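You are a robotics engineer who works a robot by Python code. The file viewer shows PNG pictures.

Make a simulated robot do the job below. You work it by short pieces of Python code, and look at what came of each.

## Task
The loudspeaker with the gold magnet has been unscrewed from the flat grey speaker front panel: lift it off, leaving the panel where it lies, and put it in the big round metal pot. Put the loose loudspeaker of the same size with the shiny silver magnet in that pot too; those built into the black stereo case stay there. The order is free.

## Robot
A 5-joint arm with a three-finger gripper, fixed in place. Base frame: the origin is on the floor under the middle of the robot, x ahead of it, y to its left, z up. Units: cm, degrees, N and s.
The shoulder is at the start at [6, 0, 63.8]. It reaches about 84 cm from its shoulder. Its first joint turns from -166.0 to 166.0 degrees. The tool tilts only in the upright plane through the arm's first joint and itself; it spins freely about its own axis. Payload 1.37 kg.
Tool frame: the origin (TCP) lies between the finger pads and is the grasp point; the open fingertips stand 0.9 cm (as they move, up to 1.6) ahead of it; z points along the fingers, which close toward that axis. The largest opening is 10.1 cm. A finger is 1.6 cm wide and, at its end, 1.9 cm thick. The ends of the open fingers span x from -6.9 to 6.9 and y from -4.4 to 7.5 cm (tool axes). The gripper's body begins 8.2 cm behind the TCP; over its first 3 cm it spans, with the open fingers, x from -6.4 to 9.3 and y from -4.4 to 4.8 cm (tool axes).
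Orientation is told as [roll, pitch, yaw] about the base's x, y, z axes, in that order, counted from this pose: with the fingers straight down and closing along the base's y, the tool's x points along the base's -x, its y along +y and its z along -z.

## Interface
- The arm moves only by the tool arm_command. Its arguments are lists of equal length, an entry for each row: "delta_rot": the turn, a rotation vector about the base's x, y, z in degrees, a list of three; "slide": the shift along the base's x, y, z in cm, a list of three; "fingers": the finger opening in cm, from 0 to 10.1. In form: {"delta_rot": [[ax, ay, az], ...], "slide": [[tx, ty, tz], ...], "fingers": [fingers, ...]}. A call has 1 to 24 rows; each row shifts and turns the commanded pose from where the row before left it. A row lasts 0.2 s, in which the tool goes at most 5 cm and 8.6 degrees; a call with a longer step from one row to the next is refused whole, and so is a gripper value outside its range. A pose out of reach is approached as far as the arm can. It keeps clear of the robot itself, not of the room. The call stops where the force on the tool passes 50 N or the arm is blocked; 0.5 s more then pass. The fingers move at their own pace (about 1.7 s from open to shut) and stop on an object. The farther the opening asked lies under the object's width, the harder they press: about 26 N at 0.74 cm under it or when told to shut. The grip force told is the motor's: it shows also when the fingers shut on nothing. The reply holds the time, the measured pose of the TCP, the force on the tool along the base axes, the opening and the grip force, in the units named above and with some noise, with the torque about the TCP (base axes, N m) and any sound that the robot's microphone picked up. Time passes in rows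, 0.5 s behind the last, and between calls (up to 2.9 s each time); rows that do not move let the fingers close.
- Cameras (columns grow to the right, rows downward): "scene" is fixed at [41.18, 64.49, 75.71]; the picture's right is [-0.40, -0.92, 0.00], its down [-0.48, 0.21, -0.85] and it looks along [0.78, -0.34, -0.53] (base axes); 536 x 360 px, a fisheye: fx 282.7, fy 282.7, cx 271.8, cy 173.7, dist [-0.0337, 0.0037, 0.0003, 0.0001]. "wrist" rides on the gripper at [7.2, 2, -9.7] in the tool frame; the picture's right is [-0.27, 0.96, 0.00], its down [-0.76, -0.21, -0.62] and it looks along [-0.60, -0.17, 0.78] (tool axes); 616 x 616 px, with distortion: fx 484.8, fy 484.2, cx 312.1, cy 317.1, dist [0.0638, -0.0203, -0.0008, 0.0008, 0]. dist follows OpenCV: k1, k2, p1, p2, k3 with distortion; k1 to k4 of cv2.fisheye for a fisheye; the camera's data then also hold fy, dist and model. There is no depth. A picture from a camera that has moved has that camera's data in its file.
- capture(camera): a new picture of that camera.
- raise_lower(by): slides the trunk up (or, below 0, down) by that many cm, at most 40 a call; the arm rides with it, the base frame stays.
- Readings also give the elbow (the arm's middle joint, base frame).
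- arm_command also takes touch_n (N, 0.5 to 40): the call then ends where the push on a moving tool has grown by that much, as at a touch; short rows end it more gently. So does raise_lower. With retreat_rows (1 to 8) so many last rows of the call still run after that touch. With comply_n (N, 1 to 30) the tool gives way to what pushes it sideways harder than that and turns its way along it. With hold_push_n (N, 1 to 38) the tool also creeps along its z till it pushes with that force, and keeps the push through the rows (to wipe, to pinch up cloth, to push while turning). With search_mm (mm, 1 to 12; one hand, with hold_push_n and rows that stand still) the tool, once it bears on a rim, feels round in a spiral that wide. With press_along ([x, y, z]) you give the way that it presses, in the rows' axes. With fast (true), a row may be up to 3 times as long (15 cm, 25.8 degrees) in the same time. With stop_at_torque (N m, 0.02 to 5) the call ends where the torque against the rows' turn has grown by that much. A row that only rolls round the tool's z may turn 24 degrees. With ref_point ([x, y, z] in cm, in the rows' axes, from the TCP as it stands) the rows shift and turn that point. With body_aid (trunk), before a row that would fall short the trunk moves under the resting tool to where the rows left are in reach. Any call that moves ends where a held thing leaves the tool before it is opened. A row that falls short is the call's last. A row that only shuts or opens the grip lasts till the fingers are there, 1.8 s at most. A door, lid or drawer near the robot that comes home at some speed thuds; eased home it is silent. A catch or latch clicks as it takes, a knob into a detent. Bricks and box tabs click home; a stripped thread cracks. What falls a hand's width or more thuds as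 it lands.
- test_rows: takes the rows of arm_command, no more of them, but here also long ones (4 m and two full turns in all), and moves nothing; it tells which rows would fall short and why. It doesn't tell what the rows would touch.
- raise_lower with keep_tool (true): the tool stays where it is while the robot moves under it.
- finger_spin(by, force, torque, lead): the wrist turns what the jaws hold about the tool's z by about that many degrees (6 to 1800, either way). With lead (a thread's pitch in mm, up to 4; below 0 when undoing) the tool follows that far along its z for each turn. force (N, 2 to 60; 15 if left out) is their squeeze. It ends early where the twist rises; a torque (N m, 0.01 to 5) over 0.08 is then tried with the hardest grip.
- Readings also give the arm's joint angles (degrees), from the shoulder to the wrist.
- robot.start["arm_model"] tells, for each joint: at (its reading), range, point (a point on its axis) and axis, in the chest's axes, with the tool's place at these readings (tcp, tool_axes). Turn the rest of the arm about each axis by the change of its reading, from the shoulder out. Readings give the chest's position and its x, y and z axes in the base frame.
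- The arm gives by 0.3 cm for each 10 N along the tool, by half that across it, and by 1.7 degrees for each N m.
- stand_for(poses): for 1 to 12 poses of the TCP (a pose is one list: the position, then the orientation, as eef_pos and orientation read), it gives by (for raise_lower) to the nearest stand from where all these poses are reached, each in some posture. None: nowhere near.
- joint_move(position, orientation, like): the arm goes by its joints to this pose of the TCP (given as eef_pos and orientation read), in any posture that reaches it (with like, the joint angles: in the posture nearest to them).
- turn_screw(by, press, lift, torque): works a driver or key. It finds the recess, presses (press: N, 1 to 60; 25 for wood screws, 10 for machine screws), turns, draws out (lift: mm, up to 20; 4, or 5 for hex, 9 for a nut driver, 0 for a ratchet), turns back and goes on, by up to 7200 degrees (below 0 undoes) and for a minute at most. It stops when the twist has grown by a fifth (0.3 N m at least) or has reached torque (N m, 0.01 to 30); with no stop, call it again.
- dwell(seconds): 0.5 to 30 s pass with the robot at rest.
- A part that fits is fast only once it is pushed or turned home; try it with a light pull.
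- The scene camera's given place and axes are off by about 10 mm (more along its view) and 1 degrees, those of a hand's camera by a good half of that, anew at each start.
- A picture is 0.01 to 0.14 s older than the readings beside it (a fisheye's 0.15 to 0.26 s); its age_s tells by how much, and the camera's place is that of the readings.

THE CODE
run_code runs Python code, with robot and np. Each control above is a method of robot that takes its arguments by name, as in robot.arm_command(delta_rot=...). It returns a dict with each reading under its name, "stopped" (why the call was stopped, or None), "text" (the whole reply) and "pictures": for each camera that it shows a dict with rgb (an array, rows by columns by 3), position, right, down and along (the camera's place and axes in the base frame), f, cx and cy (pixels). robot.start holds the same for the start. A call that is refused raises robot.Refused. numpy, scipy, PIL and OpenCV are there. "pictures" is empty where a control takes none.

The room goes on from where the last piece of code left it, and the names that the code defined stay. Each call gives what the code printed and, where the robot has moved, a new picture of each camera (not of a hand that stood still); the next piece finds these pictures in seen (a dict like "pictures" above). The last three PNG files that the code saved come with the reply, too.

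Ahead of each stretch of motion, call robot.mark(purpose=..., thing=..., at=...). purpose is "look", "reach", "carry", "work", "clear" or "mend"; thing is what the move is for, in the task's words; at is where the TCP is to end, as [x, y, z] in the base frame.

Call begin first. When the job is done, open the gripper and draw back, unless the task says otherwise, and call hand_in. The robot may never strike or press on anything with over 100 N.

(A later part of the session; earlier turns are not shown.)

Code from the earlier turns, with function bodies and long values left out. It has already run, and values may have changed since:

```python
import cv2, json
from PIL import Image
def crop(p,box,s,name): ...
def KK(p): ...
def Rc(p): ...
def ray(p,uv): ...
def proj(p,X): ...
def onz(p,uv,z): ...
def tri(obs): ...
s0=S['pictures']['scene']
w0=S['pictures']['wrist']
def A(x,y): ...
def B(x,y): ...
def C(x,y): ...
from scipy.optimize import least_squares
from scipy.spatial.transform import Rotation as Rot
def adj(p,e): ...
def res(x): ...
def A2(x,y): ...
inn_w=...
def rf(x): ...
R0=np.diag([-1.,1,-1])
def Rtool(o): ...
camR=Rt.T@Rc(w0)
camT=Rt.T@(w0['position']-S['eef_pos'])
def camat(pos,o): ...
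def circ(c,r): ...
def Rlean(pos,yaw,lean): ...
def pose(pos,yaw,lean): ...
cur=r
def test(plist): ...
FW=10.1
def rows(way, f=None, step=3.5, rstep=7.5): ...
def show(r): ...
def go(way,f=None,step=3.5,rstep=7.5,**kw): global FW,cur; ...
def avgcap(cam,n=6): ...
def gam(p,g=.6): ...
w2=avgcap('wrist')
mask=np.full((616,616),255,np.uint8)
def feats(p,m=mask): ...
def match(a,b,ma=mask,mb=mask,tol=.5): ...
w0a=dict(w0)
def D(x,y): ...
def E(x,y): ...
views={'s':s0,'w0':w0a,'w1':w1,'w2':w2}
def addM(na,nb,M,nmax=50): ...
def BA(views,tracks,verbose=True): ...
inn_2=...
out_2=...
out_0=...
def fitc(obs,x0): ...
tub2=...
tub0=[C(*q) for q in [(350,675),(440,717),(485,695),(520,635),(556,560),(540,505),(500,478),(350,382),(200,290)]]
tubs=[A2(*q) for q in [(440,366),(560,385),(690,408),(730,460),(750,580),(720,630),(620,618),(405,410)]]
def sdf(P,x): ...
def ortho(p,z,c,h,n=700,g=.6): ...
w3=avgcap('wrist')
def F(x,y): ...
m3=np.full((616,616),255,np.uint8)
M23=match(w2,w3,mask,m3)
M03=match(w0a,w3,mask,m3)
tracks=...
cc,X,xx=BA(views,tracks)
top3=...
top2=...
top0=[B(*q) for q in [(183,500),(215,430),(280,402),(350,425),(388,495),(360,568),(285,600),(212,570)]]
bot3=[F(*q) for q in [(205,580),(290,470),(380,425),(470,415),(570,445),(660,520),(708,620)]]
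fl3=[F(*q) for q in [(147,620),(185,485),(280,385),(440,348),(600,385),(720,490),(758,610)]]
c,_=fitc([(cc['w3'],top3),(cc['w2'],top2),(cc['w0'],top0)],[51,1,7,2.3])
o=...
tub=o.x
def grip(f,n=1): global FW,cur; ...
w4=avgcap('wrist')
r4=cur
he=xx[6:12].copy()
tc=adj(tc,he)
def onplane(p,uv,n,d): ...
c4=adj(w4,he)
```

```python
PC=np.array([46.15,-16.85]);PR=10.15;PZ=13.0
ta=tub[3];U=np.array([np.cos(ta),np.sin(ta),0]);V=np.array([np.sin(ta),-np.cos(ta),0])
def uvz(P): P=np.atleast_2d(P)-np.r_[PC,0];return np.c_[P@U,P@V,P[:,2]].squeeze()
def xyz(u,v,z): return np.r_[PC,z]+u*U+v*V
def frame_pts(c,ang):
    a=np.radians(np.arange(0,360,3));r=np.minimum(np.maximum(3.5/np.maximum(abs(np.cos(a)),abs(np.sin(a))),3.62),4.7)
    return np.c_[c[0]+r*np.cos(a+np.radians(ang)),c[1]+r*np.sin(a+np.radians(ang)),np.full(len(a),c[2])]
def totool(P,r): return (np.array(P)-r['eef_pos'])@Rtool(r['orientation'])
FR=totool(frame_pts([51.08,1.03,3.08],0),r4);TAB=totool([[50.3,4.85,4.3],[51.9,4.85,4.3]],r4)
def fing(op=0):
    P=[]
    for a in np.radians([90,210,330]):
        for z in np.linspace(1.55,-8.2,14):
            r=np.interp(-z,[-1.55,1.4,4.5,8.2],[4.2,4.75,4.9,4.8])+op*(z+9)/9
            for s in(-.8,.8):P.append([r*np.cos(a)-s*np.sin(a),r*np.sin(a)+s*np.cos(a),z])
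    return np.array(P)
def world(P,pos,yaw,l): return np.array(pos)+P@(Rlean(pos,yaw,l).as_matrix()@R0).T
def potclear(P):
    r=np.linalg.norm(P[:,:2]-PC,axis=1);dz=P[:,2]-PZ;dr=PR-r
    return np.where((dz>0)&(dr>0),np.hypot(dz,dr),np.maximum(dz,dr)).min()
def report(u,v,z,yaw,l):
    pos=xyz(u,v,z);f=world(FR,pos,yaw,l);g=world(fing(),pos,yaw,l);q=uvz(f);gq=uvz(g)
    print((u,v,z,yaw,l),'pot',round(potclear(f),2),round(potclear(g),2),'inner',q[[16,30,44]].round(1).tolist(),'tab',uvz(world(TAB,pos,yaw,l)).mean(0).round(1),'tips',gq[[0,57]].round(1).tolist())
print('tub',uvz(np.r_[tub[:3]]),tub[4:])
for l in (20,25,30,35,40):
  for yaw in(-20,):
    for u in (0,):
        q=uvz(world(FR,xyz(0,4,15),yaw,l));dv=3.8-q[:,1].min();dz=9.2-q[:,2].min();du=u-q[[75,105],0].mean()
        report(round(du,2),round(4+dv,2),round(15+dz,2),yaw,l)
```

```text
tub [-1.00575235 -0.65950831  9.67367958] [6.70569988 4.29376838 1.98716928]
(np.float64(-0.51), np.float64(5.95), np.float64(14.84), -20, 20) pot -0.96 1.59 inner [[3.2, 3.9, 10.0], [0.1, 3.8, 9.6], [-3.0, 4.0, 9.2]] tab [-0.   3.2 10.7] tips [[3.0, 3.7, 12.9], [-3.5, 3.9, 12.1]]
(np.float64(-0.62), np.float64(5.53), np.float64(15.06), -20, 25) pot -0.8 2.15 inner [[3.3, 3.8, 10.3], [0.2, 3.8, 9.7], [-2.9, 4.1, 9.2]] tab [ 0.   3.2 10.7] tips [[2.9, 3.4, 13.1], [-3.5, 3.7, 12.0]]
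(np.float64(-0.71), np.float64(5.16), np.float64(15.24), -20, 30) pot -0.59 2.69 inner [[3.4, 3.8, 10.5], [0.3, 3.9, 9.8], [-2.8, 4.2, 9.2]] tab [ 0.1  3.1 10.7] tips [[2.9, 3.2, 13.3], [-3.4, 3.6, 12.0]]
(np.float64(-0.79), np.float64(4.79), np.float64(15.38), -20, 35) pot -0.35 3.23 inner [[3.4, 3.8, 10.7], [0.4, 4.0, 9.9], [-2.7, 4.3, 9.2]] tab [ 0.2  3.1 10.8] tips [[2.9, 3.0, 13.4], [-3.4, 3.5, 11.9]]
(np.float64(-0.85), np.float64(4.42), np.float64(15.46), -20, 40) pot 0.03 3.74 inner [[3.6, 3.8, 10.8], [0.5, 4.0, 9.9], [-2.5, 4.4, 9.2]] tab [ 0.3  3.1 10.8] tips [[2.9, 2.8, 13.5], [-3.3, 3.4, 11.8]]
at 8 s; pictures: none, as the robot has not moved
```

```python
from scipy.optimize import minimize
TZ=9.85
def tubclear(P,shift=0):
    t=tub.copy();t[:2]-=shift*V[:2];d=sdf(P,t);dz=P[:,2]-(TZ+.6*shift)
    return np.where((dz>0)&(d>0),np.hypot(dz,d),np.maximum(dz,d)).min()
def place(u,v,yaw,l,zl):
    f=world(FR,xyz(u,v,15),yaw,l);z=15+zl-f[:,2].min();return z,f+[0,0,z-15]
for l in (25,30,35,40):
  for zl in(9.3,9.0):
    def obj(x):
        z,f=place(x[0],x[1],x[2]*10,l,zl);return -min(potclear(f),tubclear(f))
    best=min((minimize(obj,[u0,4.7,y0],method='Nelder-Mead',bounds=[(-2,2.5),(2,7),(-3,0)]) for u0 in(0,1.5) for y0 in(-2,-1)),key=lambda o:o.fun)
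    x=best.x;z,f=place(x[0],x[1],x[2]*10,l,zl);print(round(-best.fun,2),end=' ');report(*[round(float(a),2) for a in(x[0],x[1],z,x[2]*10,l)])
```

```text
-0.12 (0.18, 5.14, 15.18, -22.38, 25.0) pot -0.12 2.26 inner [[4.2, 3.5, 10.5], [1.2, 3.4, 9.8], [-1.9, 3.5, 9.3]] tab [ 1.   2.8 10.9] tips [[3.8, 3.2, 13.3], [-2.5, 3.2, 12.1]]
-0.25 (-0.0, 5.11, 14.88, -22.18, 25.0) pot -0.25 1.98 inner [[4.0, 3.5, 10.2], [1.0, 3.4, 9.5], [-2.1, 3.5, 9.0]] tab [ 0.8  2.7 10.6] tips [[3.6, 3.1, 13.0], [-2.7, 3.1, 11.8]]
0.03 (1.43, 4.94, 15.37, -21.12, 30.0) pot 0.03 2.8 inner [[5.6, 3.6, 10.7], [2.6, 3.6, 10.0], [-0.5, 3.8, 9.3]] tab [ 2.4  2.9 10.9] tips [[5.1, 3.0, 13.5], [-1.2, 3.3, 12.0]]
0.0 (0.26, 4.95, 15.1, -25.77, 30.0) pot -0.0 2.48 inner [[4.7, 3.9, 10.6], [1.7, 3.6, 9.7], [-1.4, 3.6, 9.0]] tab [ 1.5  2.9 10.7] tips [[4.1, 3.3, 13.4], [-2.1, 3.1, 11.7]]
0.16 (1.57, 4.62, 15.51, -21.47, 35.0) pot 0.17 3.33 inner [[6.0, 3.6, 11.0], [3.0, 3.7, 10.1], [-0.1, 4.0, 9.3]] tab [ 2.7  2.9 11. ] tips [[5.3, 2.8, 13.7], [-0.9, 3.2, 12.0]]
0.2 (1.3, 4.75, 15.26, -27.24, 35.0) pot 0.2 2.94 inner [[6.0, 4.1, 11.0], [3.0, 3.8, 9.9], [0.0, 3.8, 9.0]] tab [ 2.8  3.  10.8] tips [[5.3, 3.3, 13.7], [-0.9, 3.0, 11.6]]
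0.35 (1.53, 4.36, 15.61, -21.86, 40.0) pot 0.36 3.57 inner [[6.2, 3.8, 11.2], [3.2, 3.9, 10.2], [0.2, 4.2, 9.3]] tab [ 2.9  3.  11. ] tips [[5.4, 2.7, 13.8], [-0.8, 3.2, 11.9]]
0.38 (1.74, 4.52, 15.37, -28.52, 40.0) pot 0.38 3.18 inner [[6.7, 4.2, 11.3], [3.8, 4.0, 10.1], [0.8, 4.0, 9.0]] tab [ 3.5  3.1 10.9] tips [[5.8, 3.2, 13.9], [-0.2, 3.0, 11.5]]
at 8 s; pictures: none, as the robot has not moved
```

```python
H=xyz(1.4,4.75,17.6);print(H)
way=[([51.12,1.0,13.5],-60,0),([51.1,0.0,19.5],-53,4),([50.8,-7,21.7],-42,15),([50.4,-16,21],-29,29),(H,-24,35)]
R=rows(way,step=3.2);print(len(R['slide']),robot.test_rows(**R)['text'])
p=np.array(cur['eef_pos']);Rm=Rot.from_euler('xyz',cur['orientation'],degrees=True);cl=[]
for d,s in zip(R['delta_rot'],R['slide']):
    p=p+s;Rm=Rot.from_rotvec(np.radians(d))*Rm;f=p+np.r_[FR,fing()]@(Rm.as_matrix()@R0).T
    rr=np.linalg.norm(f[:,:2]-PC,axis=1);cl.append(np.hypot(np.maximum(abs(rr-11)-.85,0),np.maximum(f[:,2]-13,0)).min())
print(np.round(cl,1))
if min(cl[:-2])>1:
    robot.mark(purpose='carry',thing='loudspeaker with the shiny silver magnet',at=xyz(0,4.9,6).tolist())
    go(way,step=3.2)
```

```text
[ 50.265327   -19.60437538  17.6       ]
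11 every row is in reach
[1.9 2.2 2.3 2.5 3.1 3.5 3.1 3.7 4.1 3.7 1.5]
{'stopped': None, 'eef_pos': [50.1, -19.77, 17.57], 'orientation': [0.0, -35.2, -24.2], 'ft_force': [0.0, 0.9, -1.1], 'torque': [-0.01, -0.03, 0.0], 'width': 3.95, 'finger_force': 18.9, 'joint angles': [24.1, 78.7, 0.0, 106.7, 0.0, -40.5, 0.0]} []
at 10 s; pictures: scene, wrist
```

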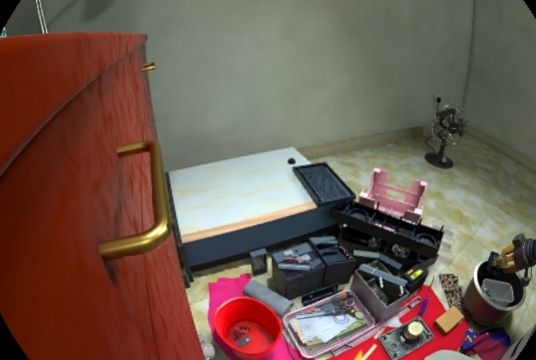

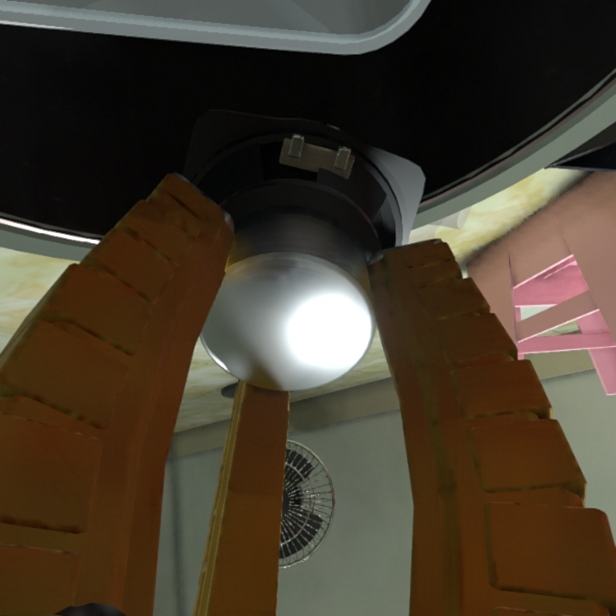

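```python
w5=avgcap('wrist');s5=avgcap('scene');r5=cur;c5=adj(w5,he)
def tubline(t):
    P=[]
    for k,(sx,sy) in enumerate([(1,1),(-1,1),(-1,-1),(1,-1)]):
        for a in np.linspace(k*np.pi/2,(k+1)*np.pi/2,10):P.append([sx*(t[4]-t[6])+t[6]*np.cos(a),sy*(t[5]-t[6])+t[6]*np.sin(a)])
    P=np.array(P+P[:1]);P=np.concatenate([np.linspace(P[i],P[i+1],8) for i in range(len(P)-1)])
    c,s=np.cos(t[3]),np.sin(t[3]);return np.c_[P@np.array([[c,s],[-s,c]])+t[:2],np.full(len(P),t[2])]
def overlay(c,sets,name,s=2,box=None,g=.55):
    im=cv2.resize(gam(c,g),None,fx=s,fy=s,interpolation=cv2.INTER_CUBIC)
    for P,col in sets:
        Q=(P-c['position'])@Rc(c);P=P[(Q[:,2]>0)&(np.hypot(Q[:,0],Q[:,1])<Q[:,2]*(1.1 if c['model']!='fisheye' else 9))]
        if len(P)>1:
            for q in proj(c,P):cv2.circle(im,tuple(((q+.5)*s).astype(int).tolist()),1,col,-1)
    im=Image.fromarray(im)
    if box:im=im.crop([b*s for b in box])
    im.save(name)
th=np.linspace(0,2*np.pi,240)
overlay(c5,[(tubline(tub),(0,255,0)),(circ(np.r_[PC,PZ],PR),(255,0,0)),(circ(np.r_[PC,PZ],11.75),(255,0,0)),(cur['eef_pos']+FR@Rtool(cur['orientation']).T,(255,255,0))],'a.png',s=2.5,box=(0,0,616,320))
crop(gam(s5,.7),(446,225,536,335),9,'b.png')
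```

```text
at 10 s; pictures: a.png, b.png
```

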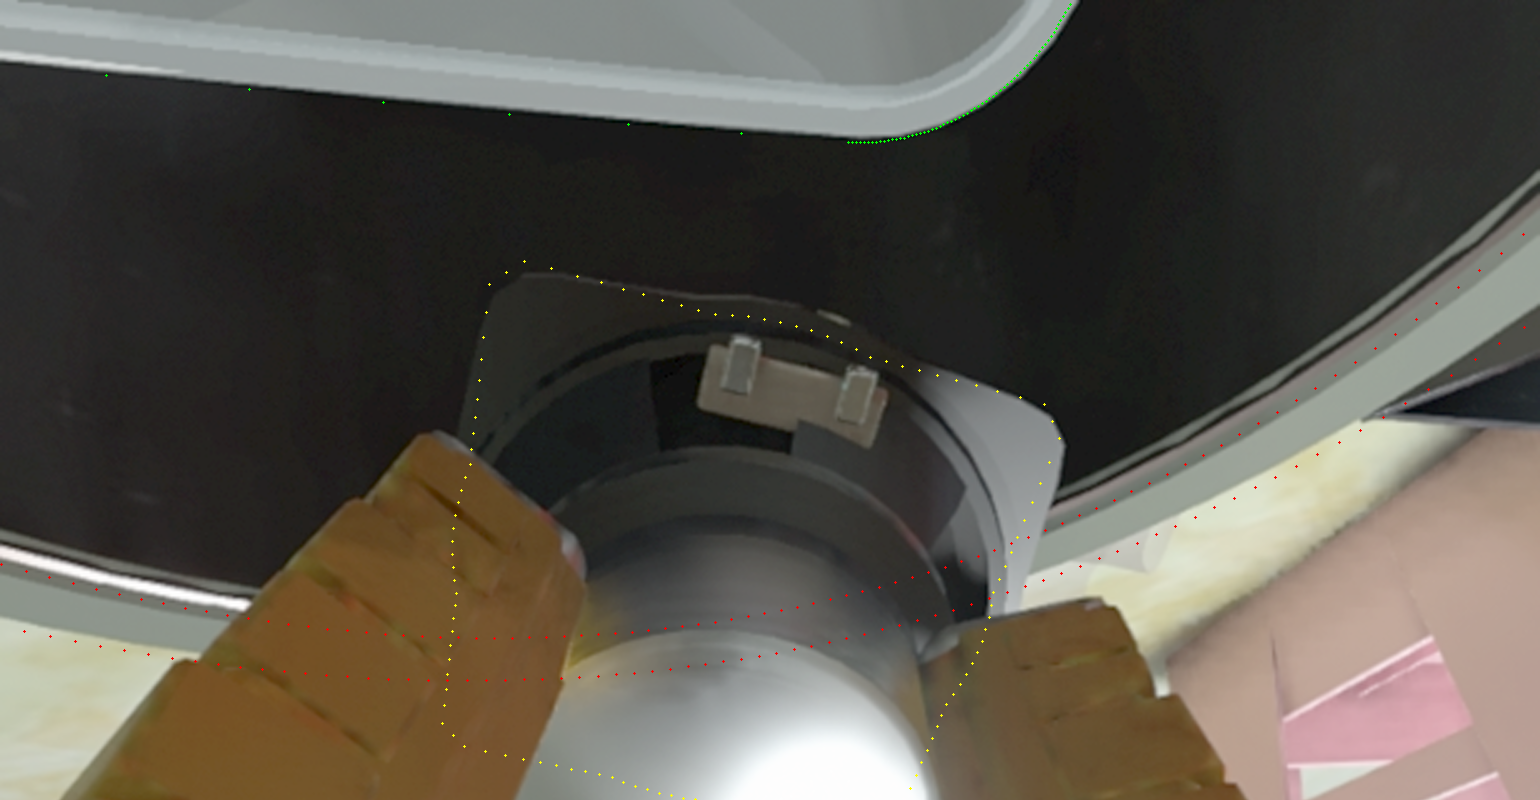

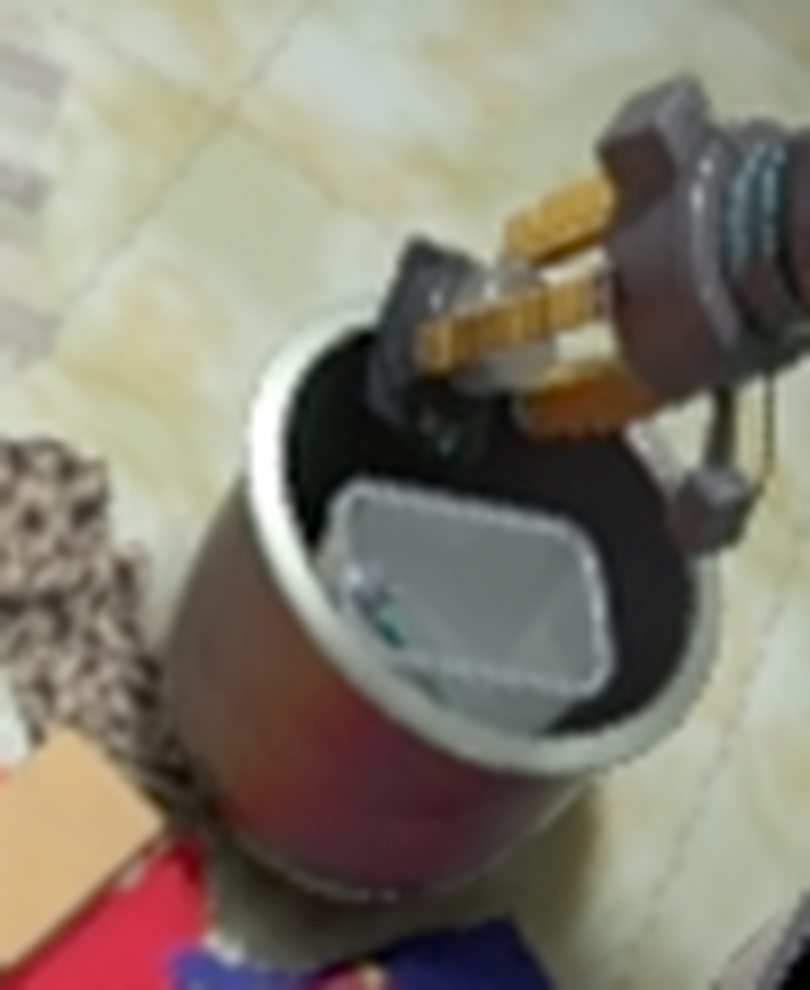

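```python
def G(x,y): return (x/2.5-.5,y/2.5-.5)
tub5=[G(*q) for q in [(0,62),(300,90),(600,118),(870,137),(960,118),(1030,65),(1075,5)]]
o=least_squares(lambda x:np.concatenate([w*sdf(onz(p,u,x[2]),x) for p,u,w in [(cc['w2'],tub2,1),(cc['w0'],tub0,1),(cc['s'],tubs,.3),(c5,tub5,2)]]),tub);tub=o.x;print(tub.round(2),o.fun.std())
out_5=[G(*q) for q in [(0,615),(100,638),(190,652),(1030,578),(1200,502),(1350,425),(1480,335),(1535,292)]]
inn_5=[G(*q) for q in [(0,530),(120,566),(250,592),(1060,492),(1200,420),(1350,330),(1535,172)]]
po,_=fitc([(cc['w0'],out_0),(cc['w2'],out_2),(cc['w3'],[(152,478),(210,495),(280,530),(320,565),(347,610)]),(c5,out_5)],[46,-17,13,10]);print(po,_)
for z in(12,12.4,12.8):print(z,np.linalg.norm(onz(c5,inn_5,z)[:,:2]-po[:2],axis=1).round(2),np.linalg.norm(onz(cc['w2'],inn_2,z)[:,:2]-po[:2],axis=1).round(2))
```

```text
[ 44.94 -16.94   9.71   0.7    6.7    4.26   1.95] 0.06725460344011208
[ 46.09 -16.86  12.85  11.76] 0.144
12 [11.02 11.16 11.22 11.13 11.04 11.11 10.86] [10.3  10.15 10.13  9.95  9.95  9.98 10.12 10.46 11.06 11.52 11.33 11.5
 10.98 10.82]
12.4 [10.36 10.46 10.48 10.4  10.37 10.48 10.31] [10.22 10.22 10.31 10.17 10.18 10.16 10.2  10.4  10.82 11.12 10.83 10.98
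 10.56 10.51]
12.8 [9.7  9.77 9.75 9.68 9.69 9.85 9.77] [10.15 10.3  10.48 10.39 10.41 10.35 10.29 10.35 10.6  10.72 10.33 10.46
 10.16 10.22]
at 10 s; pictures: none, as the robot has not moved
```

```python
PC=np.array([46.1,-16.88]);PR=10.2;PZ=12.9
ta=tub[3];U=np.array([np.cos(ta),np.sin(ta),0]);V=np.array([np.sin(ta),-np.cos(ta),0])
def maxv(u,yaw,l,zl,cl=.15,op=0):
    for v in np.arange(7,2,-.03):
        z,f=place(u,v,yaw,l,zl)
        if min(potclear(f),potclear(world(fing(op),xyz(u,v,z),yaw,l)))>=cl:return round(float(v),2),round(float(z),2),round(tubclear(f),2)
path=[]
for u,yaw,l,zl in[(1.4,-25.5,35,9.1),(1.0,-24,29,8.7),(.6,-22,20,8.6),(.25,-20.5,10,8.6),(0,-20,0,8.5),(0,-20,0,6),(0,-20,0,2)]:
    v,z,tcl=maxv(u,yaw,l,zl,.1);print(tcl,end=' ');report(u,v,z,yaw,l);path.append((xyz(u,v,z),yaw,l))
go(path[:3],step=.8,rstep=3,touch_n=4)
```

```text
0.4 (1.4, 4.87, 15.35, -25.5, 35) pot 0.12 3.14 inner [[6.0, 4.1, 11.0], [3.0, 4.0, 10.0], [0.0, 4.0, 9.1]] tab [ 2.8  3.2 10.9] tips [[5.3, 3.3, 13.7], [-0.8, 3.2, 11.7]]
-0.59 (1.0, 4.33, 14.76, -24, 29) pot 0.11 2.52 inner [[5.3, 3.1, 10.2], [2.3, 2.9, 9.4], [-0.8, 3.0, 8.7]] tab [ 2.1  2.2 10.4] tips [[4.8, 2.5, 13.0], [-1.5, 2.5, 11.4]]
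-1.06 (0.6, 4.57, 14.26, -22, 20) pot 0.12 1.57 inner [[4.5, 2.6, 9.6], [1.4, 2.4, 9.0], [-1.7, 2.5, 8.6]] tab [ 1.2  1.8 10.1] tips [[4.2, 2.4, 12.5], [-2.2, 2.4, 11.4]]
-1.09 (0.25, 5.35, 13.67, -20.5, 10) pot 0.1 0.39 inner [[3.7, 2.5, 9.0], [0.6, 2.4, 8.8], [-2.6, 2.5, 8.6]] tab [ 0.5  2.  10. ] tips [[3.6, 2.8, 11.9], [-2.8, 2.8, 11.5]]
-1.35 (0, 5.56, 12.86, -20, 0) pot 0.65 0.13 inner [[3.1, 2.0, 8.5], [-0.1, 1.9, 8.5], [-3.2, 2.0, 8.5]] tab [-0.   1.7  9.7] tips [[3.2, 2.8, 11.3], [-3.2, 2.8, 11.3]]
-1.98 (0, 5.26, 10.36, -20, 0) pot 0.93 0.12 inner [[3.1, 1.7, 6.0], [-0.1, 1.6, 6.0], [-3.2, 1.7, 6.0]] tab [-0.   1.4  7.2] tips [[3.2, 2.5, 8.8], [-3.2, 2.5, 8.8]]
-2.07 (0, 5.17, 6.36, -20, 0) pot 1.02 0.1 inner [[3.1, 1.6, 2.0], [-0.1, 1.5, 2.0], [-3.2, 1.6, 2.0]] tab [-0.   1.3  3.2] tips [[3.2, 2.4, 4.8], [-3.2, 2.4, 4.8]]
{'stopped': "stopped in row 5: the force on the tool changed by as much as was asked; the commanded pose now lies on the row's line, as far along as the tool got", 'eef_pos': [50.4, -19.69, 15.55], 'orientation': [1.0, -35.4, -25.9], 'ft_force': [-0.1, 0.9, 0.1], 'torque': [-0.08, -0.02, -0.02], 'width': 3.95, 'finger_force': 25.6, 'joint angles': [23.9, 82.3, 0.0, 103.2, 0.0, -40.8, 1.6]} []
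at 12 s; pictures: scene, wrist
```

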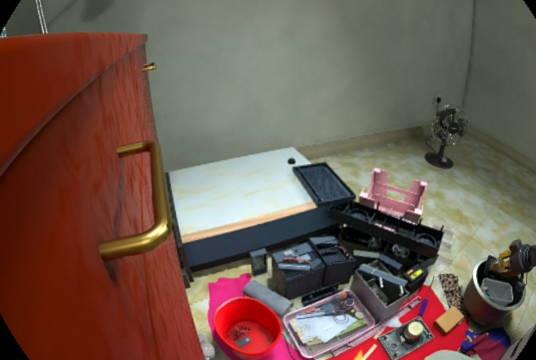

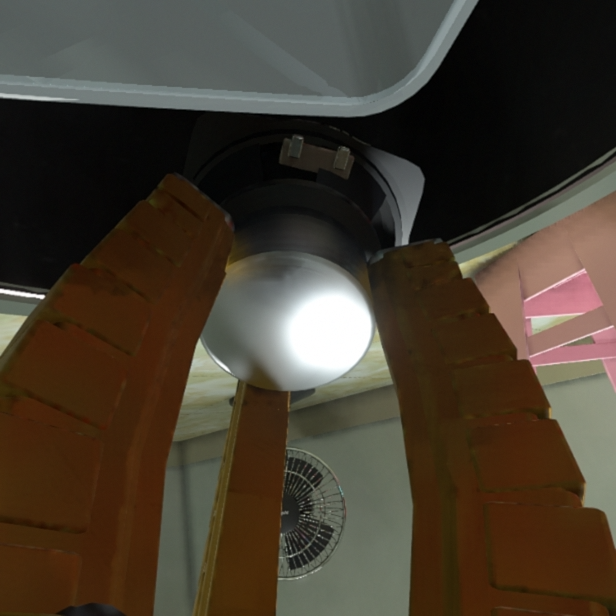

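```python
def check(extra=[]):
    global wl,sl_,cl_
    wl=avgcap('wrist');sl_=avgcap('scene');cl_=adj(wl,he)
    f=cur['eef_pos']+FR@Rtool(cur['orientation']).T
    sets=[(tubline(tub),(0,255,0)),(circ(np.r_[PC,12.85],11.76),(255,0,0)),(f,(255,255,0))]+extra
    overlay(cl_,sets,'a.png',s=2,box=(0,0,616,616))
    overlay(adj(sl_,xx[:6]),sets,'b.png',s=9,box=(446,225,536,335),g=.7)
    print('tcp uvz',uvz(cur['eef_pos']).round(2),'pot',potclear(f).round(2),'tub',tubclear(f).round(2),uvz(f[[15,30,45,75,90,105]]).round(1).tolist())
check()
L=[robot.capture(camera='wrist') for i in range(8)]
print(L[0].keys())
if 'ft_force' in L[0]:print(np.mean([l['ft_force'] for l in L],0),np.mean([l['torque'] for l in L],0),np.mean([l['eef_pos'] for l in L],0))
```

```text
tcp uvz [ 1.49  4.91 15.55] pot 0.07 tub 0.53 [[6.3, 4.3, 11.3], [3.1, 4.0, 10.2], [-0.1, 4.3, 9.3], [-1.2, 9.9, 12.6], [2.0, 10.2, 13.7], [5.2, 10.0, 14.6]]
dict_keys(['stopped', 'text', 'taken', 'pictures'])
at 12 s; pictures: a.png, b.png
```

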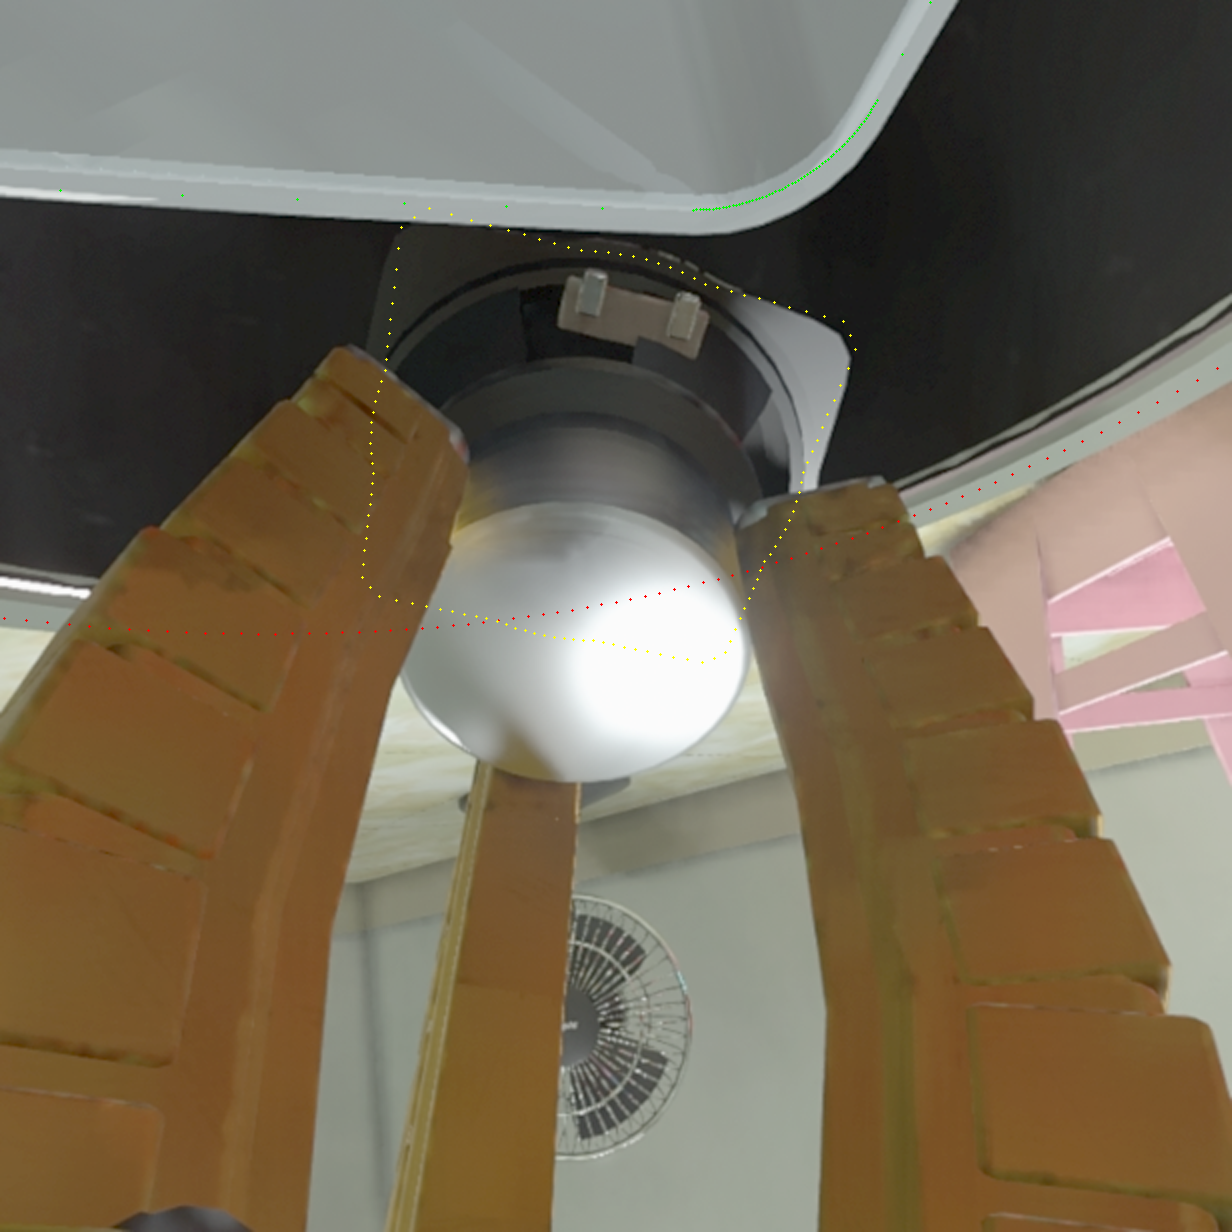

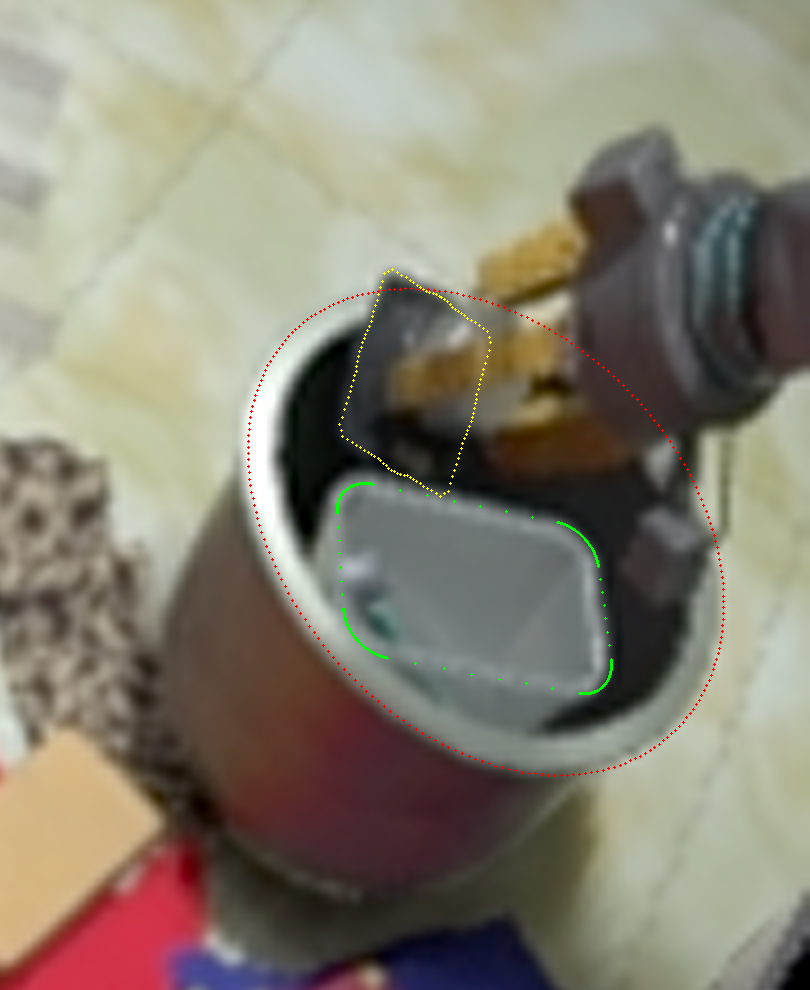

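```python
w6,s6,r6=wl,sl_,cur
path=[]
for u,yaw,l,zl,c in[(1.3,-25,34,9.1,.45),(1.0,-24,30,8.8,.5)]:
    v,z,tcl=maxv(u,yaw,l,zl,c);print(tcl,end=' ');report(u,v,z,yaw,l);path.append((xyz(u,v,z),yaw,l))
go(path,step=.4,rstep=2,touch_n=5)
check()
```

```text
-0.01 (1.3, 4.54, 15.32, -25, 34) pot 0.46 3.17 inner [[5.9, 3.7, 10.9], [2.9, 3.5, 9.9], [-0.2, 3.6, 9.1]] tab [ 2.6  2.8 10.9] tips [[5.2, 2.9, 13.6], [-1.0, 2.9, 11.8]]
-0.97 (1.0, 3.85, 14.9, -24, 30) pot 0.51 2.97 inner [[5.4, 2.7, 10.4], [2.3, 2.5, 9.5], [-0.7, 2.6, 8.8]] tab [ 2.1  1.8 10.5] tips [[4.8, 2.1, 13.2], [-1.5, 2.0, 11.5]]
{'stopped': None, 'eef_pos': [49.31, -19.14, 15.01], 'orientation': [0.0, -29.6, -23.9], 'ft_force': [0.4, -0.4, -1.6], 'torque': [0.02, 0.02, 0.0], 'width': 3.95, 'finger_force': 19.4, 'joint angles': [23.8, 81.2, 0.0, 102.5, 0.0, -33.3, 0.1]} []
tcp uvz [ 1.01  3.79 15.01] pot 0.6 tub -0.92 [[5.5, 2.7, 10.6], [2.3, 2.4, 9.6], [-0.9, 2.7, 9.0], [-1.7, 8.6, 11.8], [1.5, 8.9, 12.7], [4.7, 8.7, 13.4]]
at 14 s; pictures: scene, wrist, a.png, b.png
```

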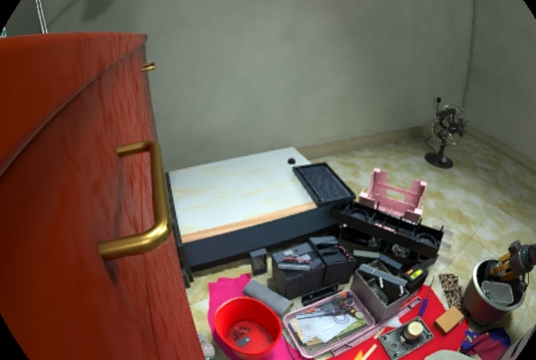

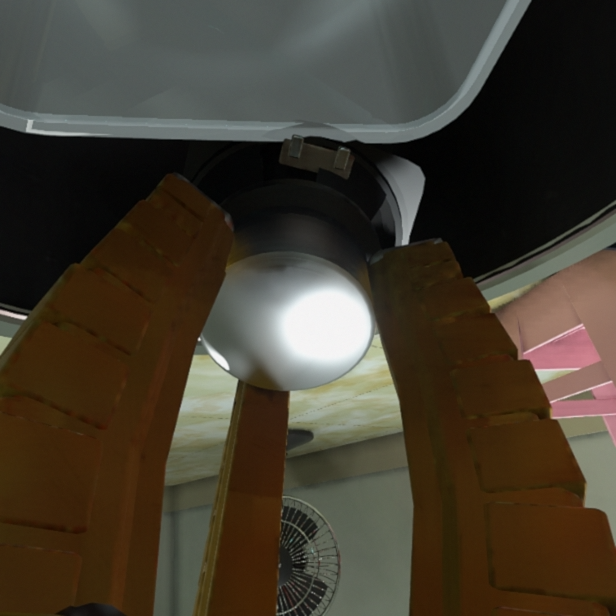

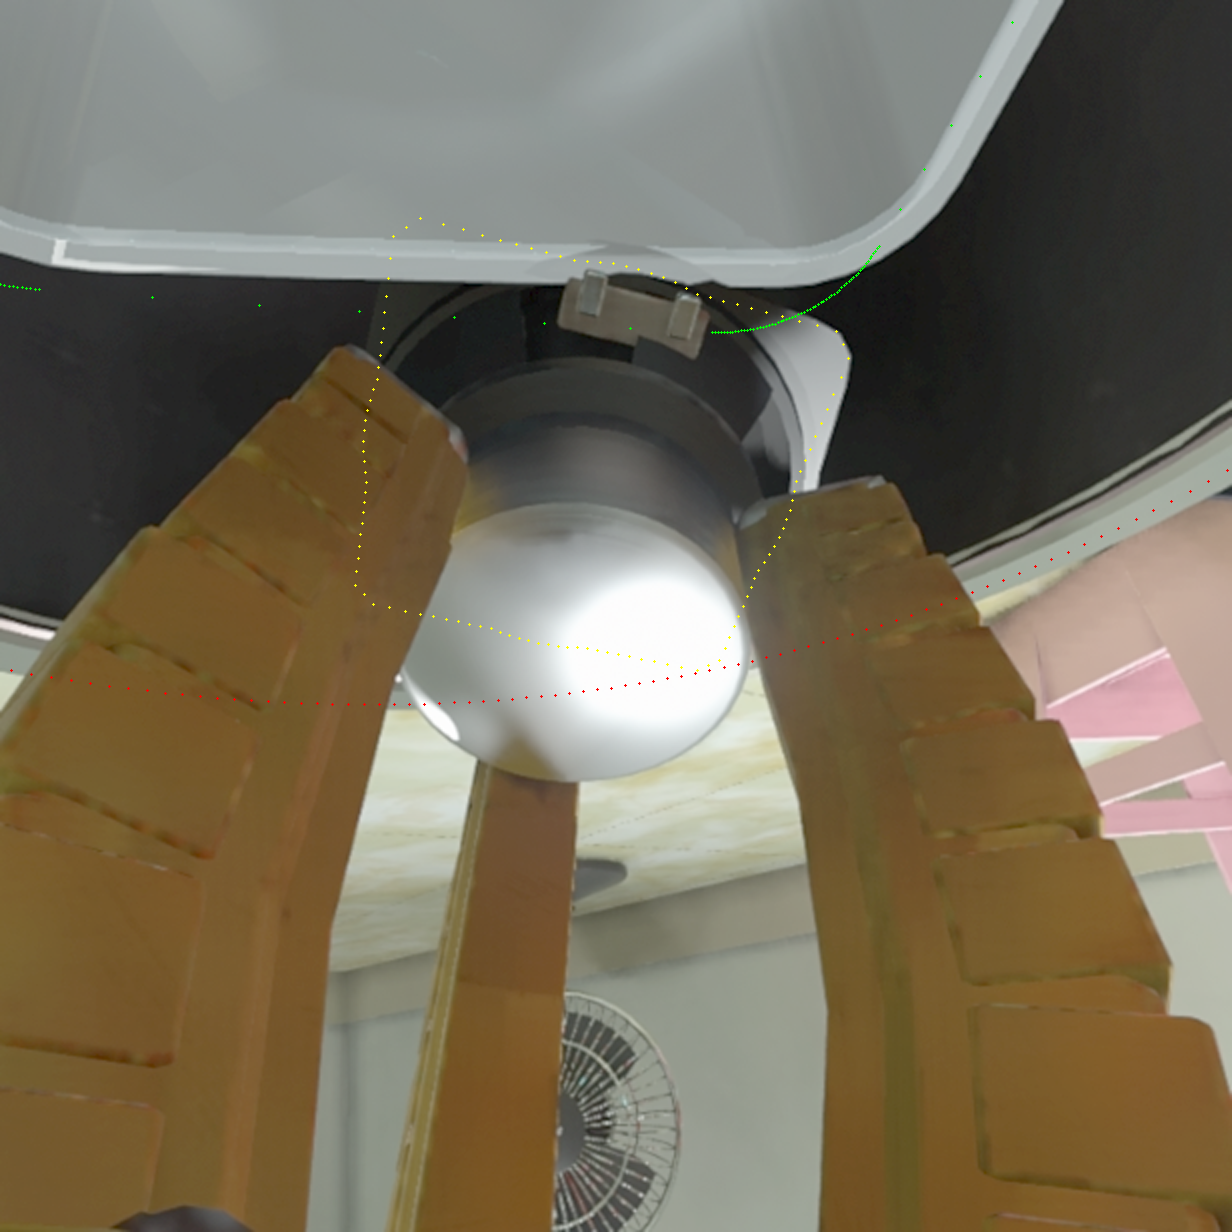

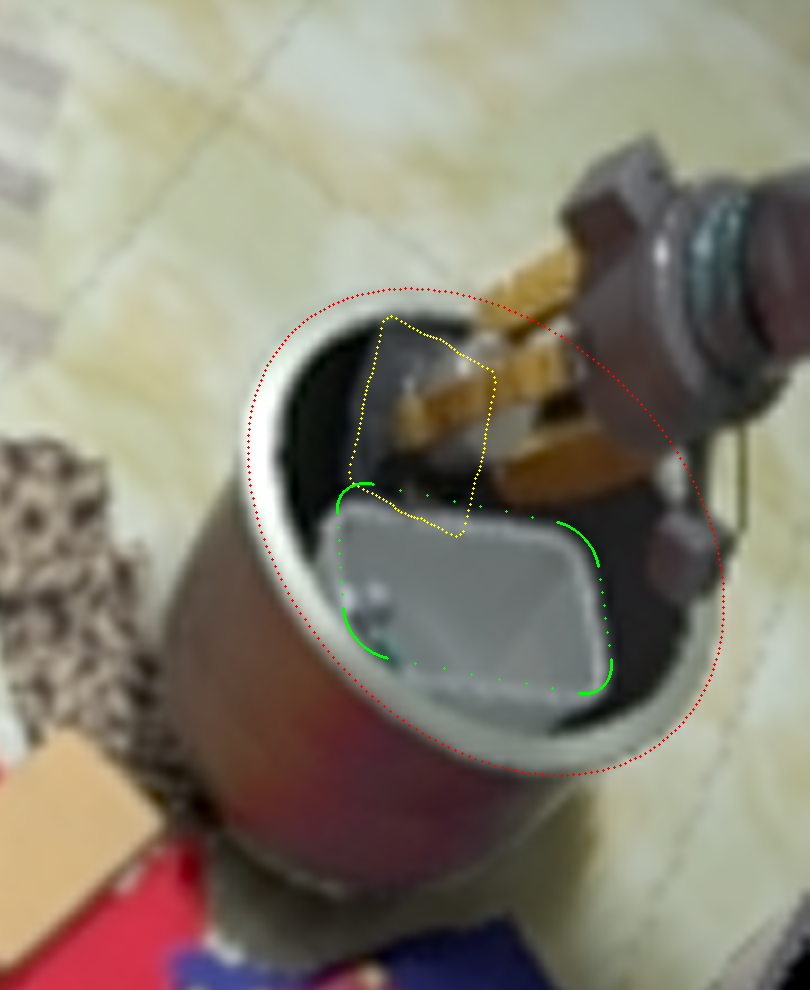

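```python
def W2(x,y): return (x/2-.5,y/2-.5)
def S9(x,y): return (446+x/9-.5,225+y/9-.5)
tub_init=tub.copy();PC0=PC.copy();sC=adj(s0,xx[:6])
tw=[W2(*q) for q in [(0,250),(60,268),(300,279),(550,286),(800,288),(880,260),(945,205),(1060,5)]]
ts=[S9(*q) for q in [(320,530),(350,500),(450,507),(545,520),(585,555),(606,660),(585,702),(480,697)]]
for free in (0,1):
    def ff(x):
        t=tub.copy();t[[0,1,3]]=x[:3];t[2]+=free*x[3]
        return np.r_[sdf(onz(cl_,tw,t[2]),t),.5*sdf(onz(sC,ts,t[2]),t)]
    o=least_squares(ff,[45,-16,.75,0]);print(o.x.round(2),np.degrees(o.x[2]),o.fun.round(2))
ow=[W2(*q) for q in [(0,668),(30,676),(395,709),(975,603),(1100,549),(1228,492)]]
os_=[S9(*q) for q in [(240,440),(270,345),(280,580),(400,710),(560,773),(680,725),(718,620)]]
o2=least_squares(lambda x:np.r_[np.linalg.norm(onz(cl_,ow,12.85)[:,:2]-x,axis=1)-11.76,np.linalg.norm(onz(sC,os_,12.85)[:,:2]-x,axis=1)-11.76],PC);print(o2.x,o2.fun.round(2))
```

```text
[ 44.87 -16.1    0.76   0.  ] 43.82386758729657 [-0.06 -0.03 -0.02  0.01  0.01 -0.02 -0.01 -0.02  0.13  0.01  0.18  0.18
  0.08  0.03  0.05  0.16]
[ 4.488e+01 -1.611e+01  7.700e-01 -1.000e-02] 43.836885925687255 [-0.06 -0.03 -0.02  0.01  0.01 -0.01 -0.   -0.01  0.12  0.01  0.17  0.18
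  0.09  0.04  0.06  0.16]
[ 46.50148632 -16.89257479] [-0.02  0.07  0.03  0.15  0.09  0.36  0.04 -0.01 -0.07 -0.23  0.22  0.39
  0.09]
at 14 s; pictures: none, as the robot has not moved
```

```python
tub[[0,1,3]]=o.x[:3];PC=np.array([46.45,-16.9]);PR=10.0
ta=np.radians(43);U=np.array([np.cos(ta),np.sin(ta),0]);V=np.array([np.sin(ta),-np.cos(ta),0])
print(uvz(cur['eef_pos']),uvz(tub[:3]))
path=[]
for u,yaw,l,zl,c in[(.6,-21.5,22,8.6,.4),(.4,-19,12,8.3,.4),(.3,-17.5,3,7.7,.35),(.3,-17,0,6.3,.35),(.3,-17,0,4.3,.6)]:
    v,z,tcl=maxv(u,yaw,l,zl,c);print(tcl,end=' ');report(u,v,z,yaw,l);path.append((xyz(u,v,z),yaw,l))
go(path,step=.6,rstep=3,touch_n=4)
check()
```

```text
[ 0.56399526  3.5887476  15.01      ] [-0.60533985 -1.64709084  9.70918623]
-0.74 (0.6, 3.88, 14.36, -21.5, 22) pot 0.41 2.11 inner [[4.6, 2.2, 9.7], [1.6, 1.9, 9.1], [-1.5, 1.9, 8.6]] tab [ 1.4  1.3 10.2] tips [[4.3, 1.9, 12.6], [-2.1, 1.6, 11.4]]
-0.81 (0.4, 4.57, 13.49, -19, 12) pot 0.41 0.92 inner [[4.0, 2.0, 8.8], [0.8, 1.8, 8.5], [-2.3, 1.8, 8.3]] tab [0.8 1.4 9.7] tips [[3.9, 2.2, 11.7], [-2.6, 2.0, 11.2]]
-0.99 (0.3, 5.08, 12.27, -17.5, 3) pot 0.6 0.38 inner [[3.5, 1.8, 7.8], [0.4, 1.6, 7.7], [-2.8, 1.7, 7.7]] tab [0.4 1.4 9. ] tips [[3.6, 2.4, 10.7], [-2.9, 2.3, 10.5]]
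-1.5 (0.3, 4.78, 10.66, -17, 0) pot 1.11 0.37 inner [[3.4, 1.2, 6.3], [0.2, 1.1, 6.3], [-2.9, 1.2, 6.3]] tab [0.3 0.9 7.5] tips [[3.5, 2.0, 9.1], [-2.9, 2.0, 9.1]]
-1.83 (0.3, 4.45, 8.66, -17, 0) pot 1.42 0.62 inner [[3.4, 0.9, 4.3], [0.2, 0.8, 4.3], [-2.9, 0.9, 4.3]] tab [0.3 0.6 5.5] tips [[3.5, 1.7, 7.1], [-2.9, 1.7, 7.1]]
{'stopped': None, 'eef_pos': [49.75, -19.91, 8.52], 'orientation': [0.0, 0.1, -17.0], 'ft_force': [0.1, 0.2, -1.2], 'torque': [-0.02, 0.0, -0.01], 'width': 3.95, 'finger_force': 18.9, 'joint angles': [24.5, 94.0, 0.0, 60.2, 0.0, 25.8, -7.6]} []
tcp uvz [0.36 4.45 8.52] pot 1.4 tub -1.84 [[3.6, 1.1, 4.2], [0.3, 0.8, 4.2], [-3.0, 1.1, 4.2], [-3.0, 7.7, 4.2], [0.3, 8.0, 4.2], [3.6, 7.7, 4.2]]
at 18 s; pictures: scene, wrist, a.png, b.png
```

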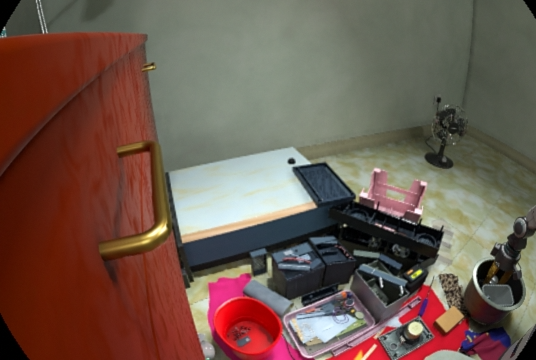

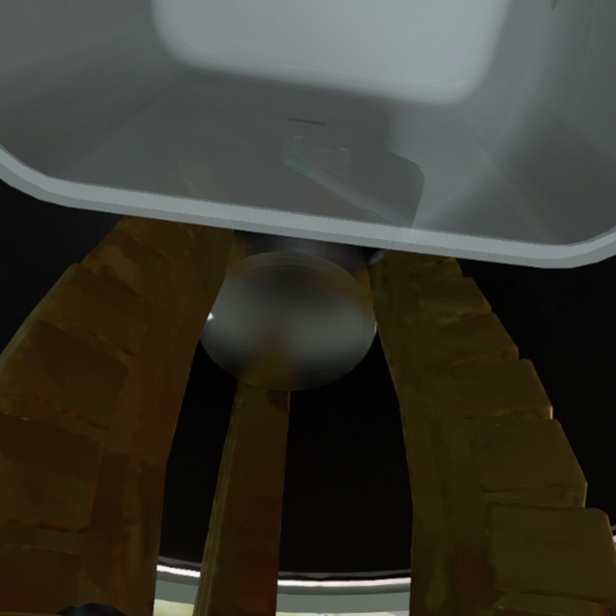

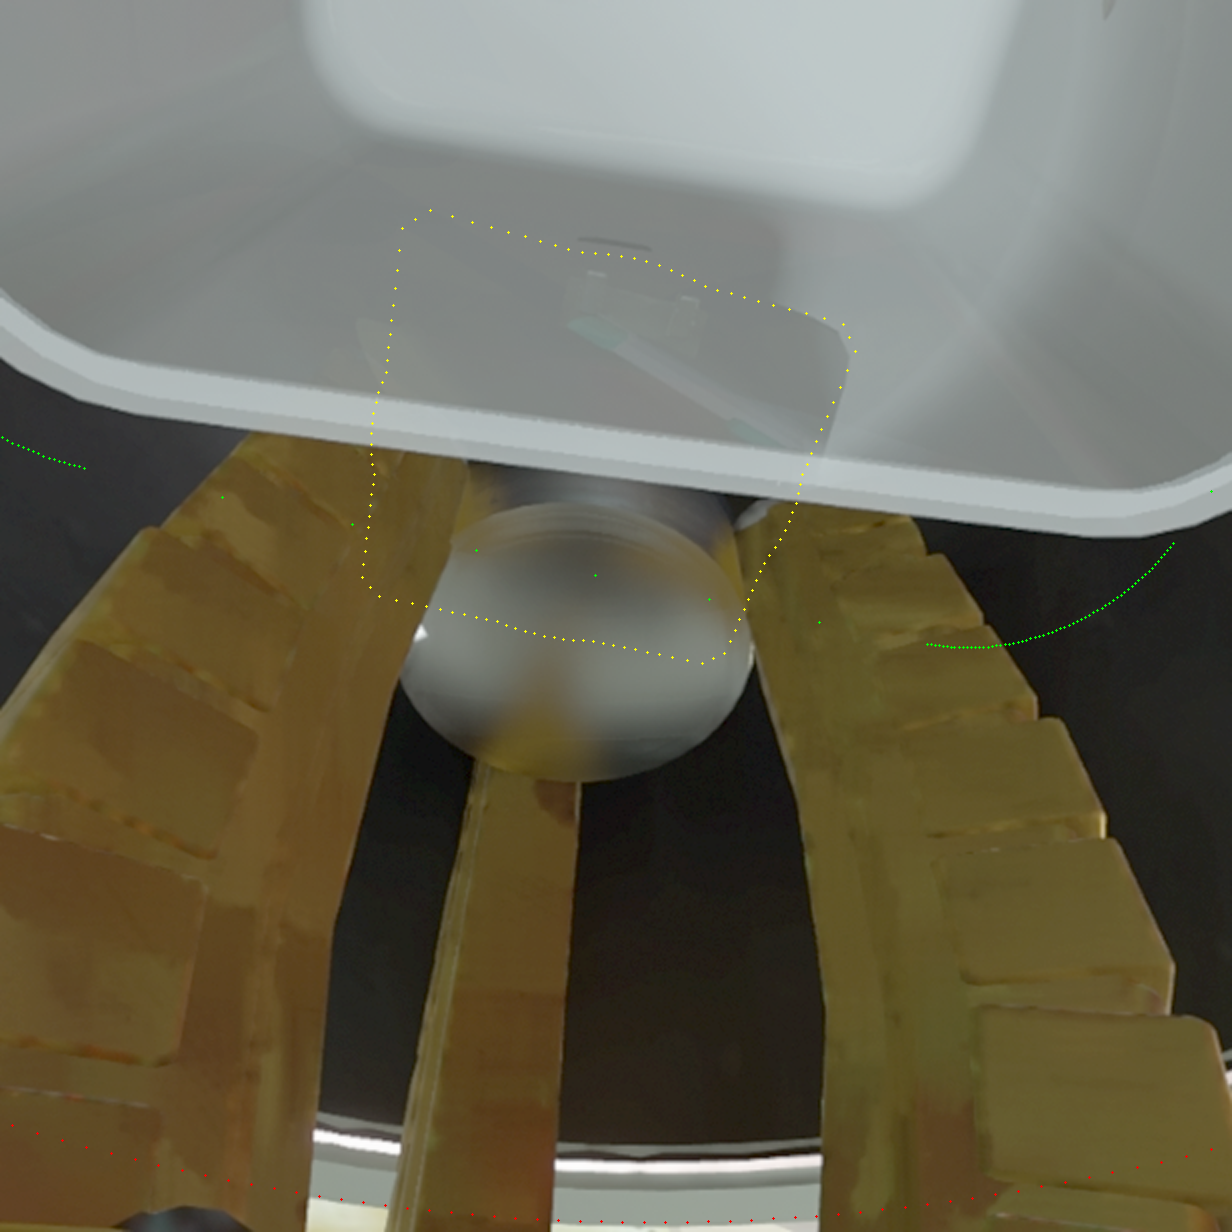

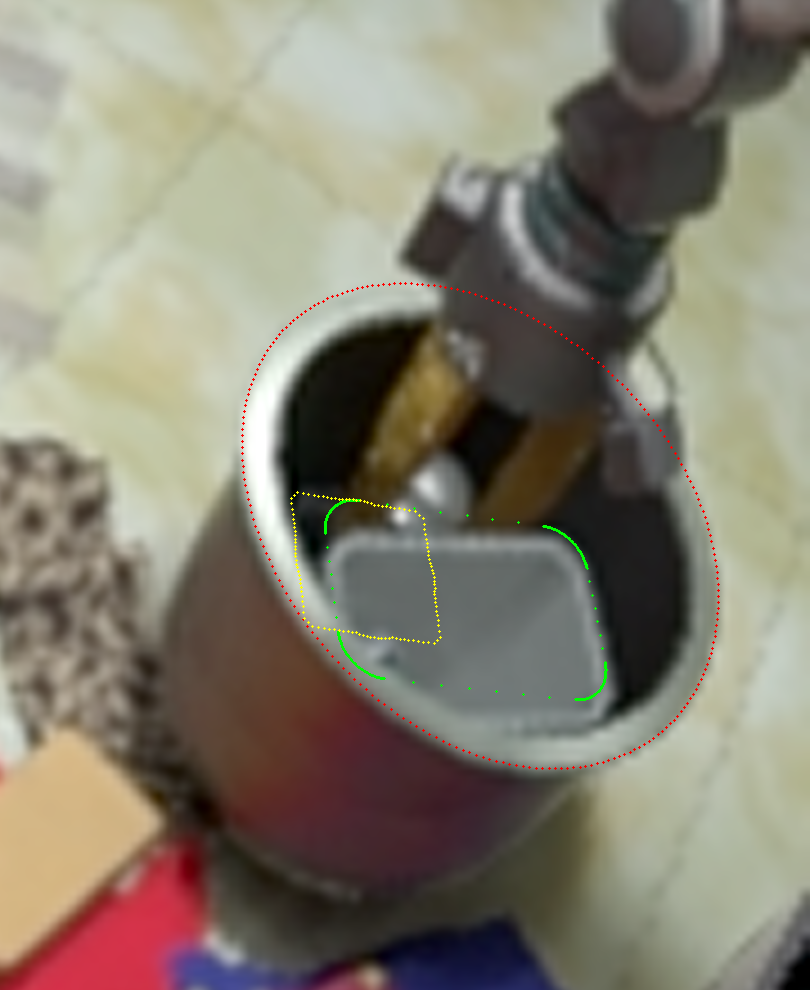

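```python
def fittub(tw,ts):
    for free in (1,0):
        def ff(x):
            t=tub.copy();t[[0,1,3]]=x[:3];t[2]+=free*x[3]
            return np.r_[sdf(onz(cl_,tw,t[2]),t),.5*sdf(onz(sC,ts,t[2]),t)]
        o=least_squares(ff,[tub[0],tub[1],tub[3],0]);print(o.x.round(2),np.degrees(o.x[2]),o.fun.round(2))
    tub[[0,1,3]]=o.x[:3];print('uv',uvz(tub[:3]).round(2),'moved',np.linalg.norm(tub[:2]-tub_init[:2]).round(2),np.degrees(tub[3]-tub_init[3]).round(1),'max r',np.linalg.norm(tubline(tub)[:,:2]-PC,axis=1).reshape(4,-1).max(1).round(2))
fittub([W2(*q) for q in [(0,355),(75,398),(140,415),(400,449),(750,497),(1090,537),(1160,534),(1230,510)]],[S9(*q) for q in [(322,570),(350,533),(450,535),(545,536),(582,570),(613,680),(595,720),(500,724)]])
```

```text
[ 44.08 -14.82   0.87   0.37] 49.763540532837546 [ 0.01  0.03  0.02  0.    0.03  0.01  0.02  0.    0.07 -0.02  0.01  0.07
  0.01  0.01  0.15  0.18]
[ 44.22 -15.09   0.86   0.  ] 49.124762248044256 [ 0.03  0.03 -0.   -0.05 -0.06 -0.07  0.1   0.21 -0.01 -0.03  0.04  0.15
  0.13  0.14  0.16  0.18]
uv [-0.4  -2.84  9.71] moved 1.99 9.2 max r [8.92 9.04 6.81 8.4 ]
at 18 s; pictures: none, as the robot has not moved
```

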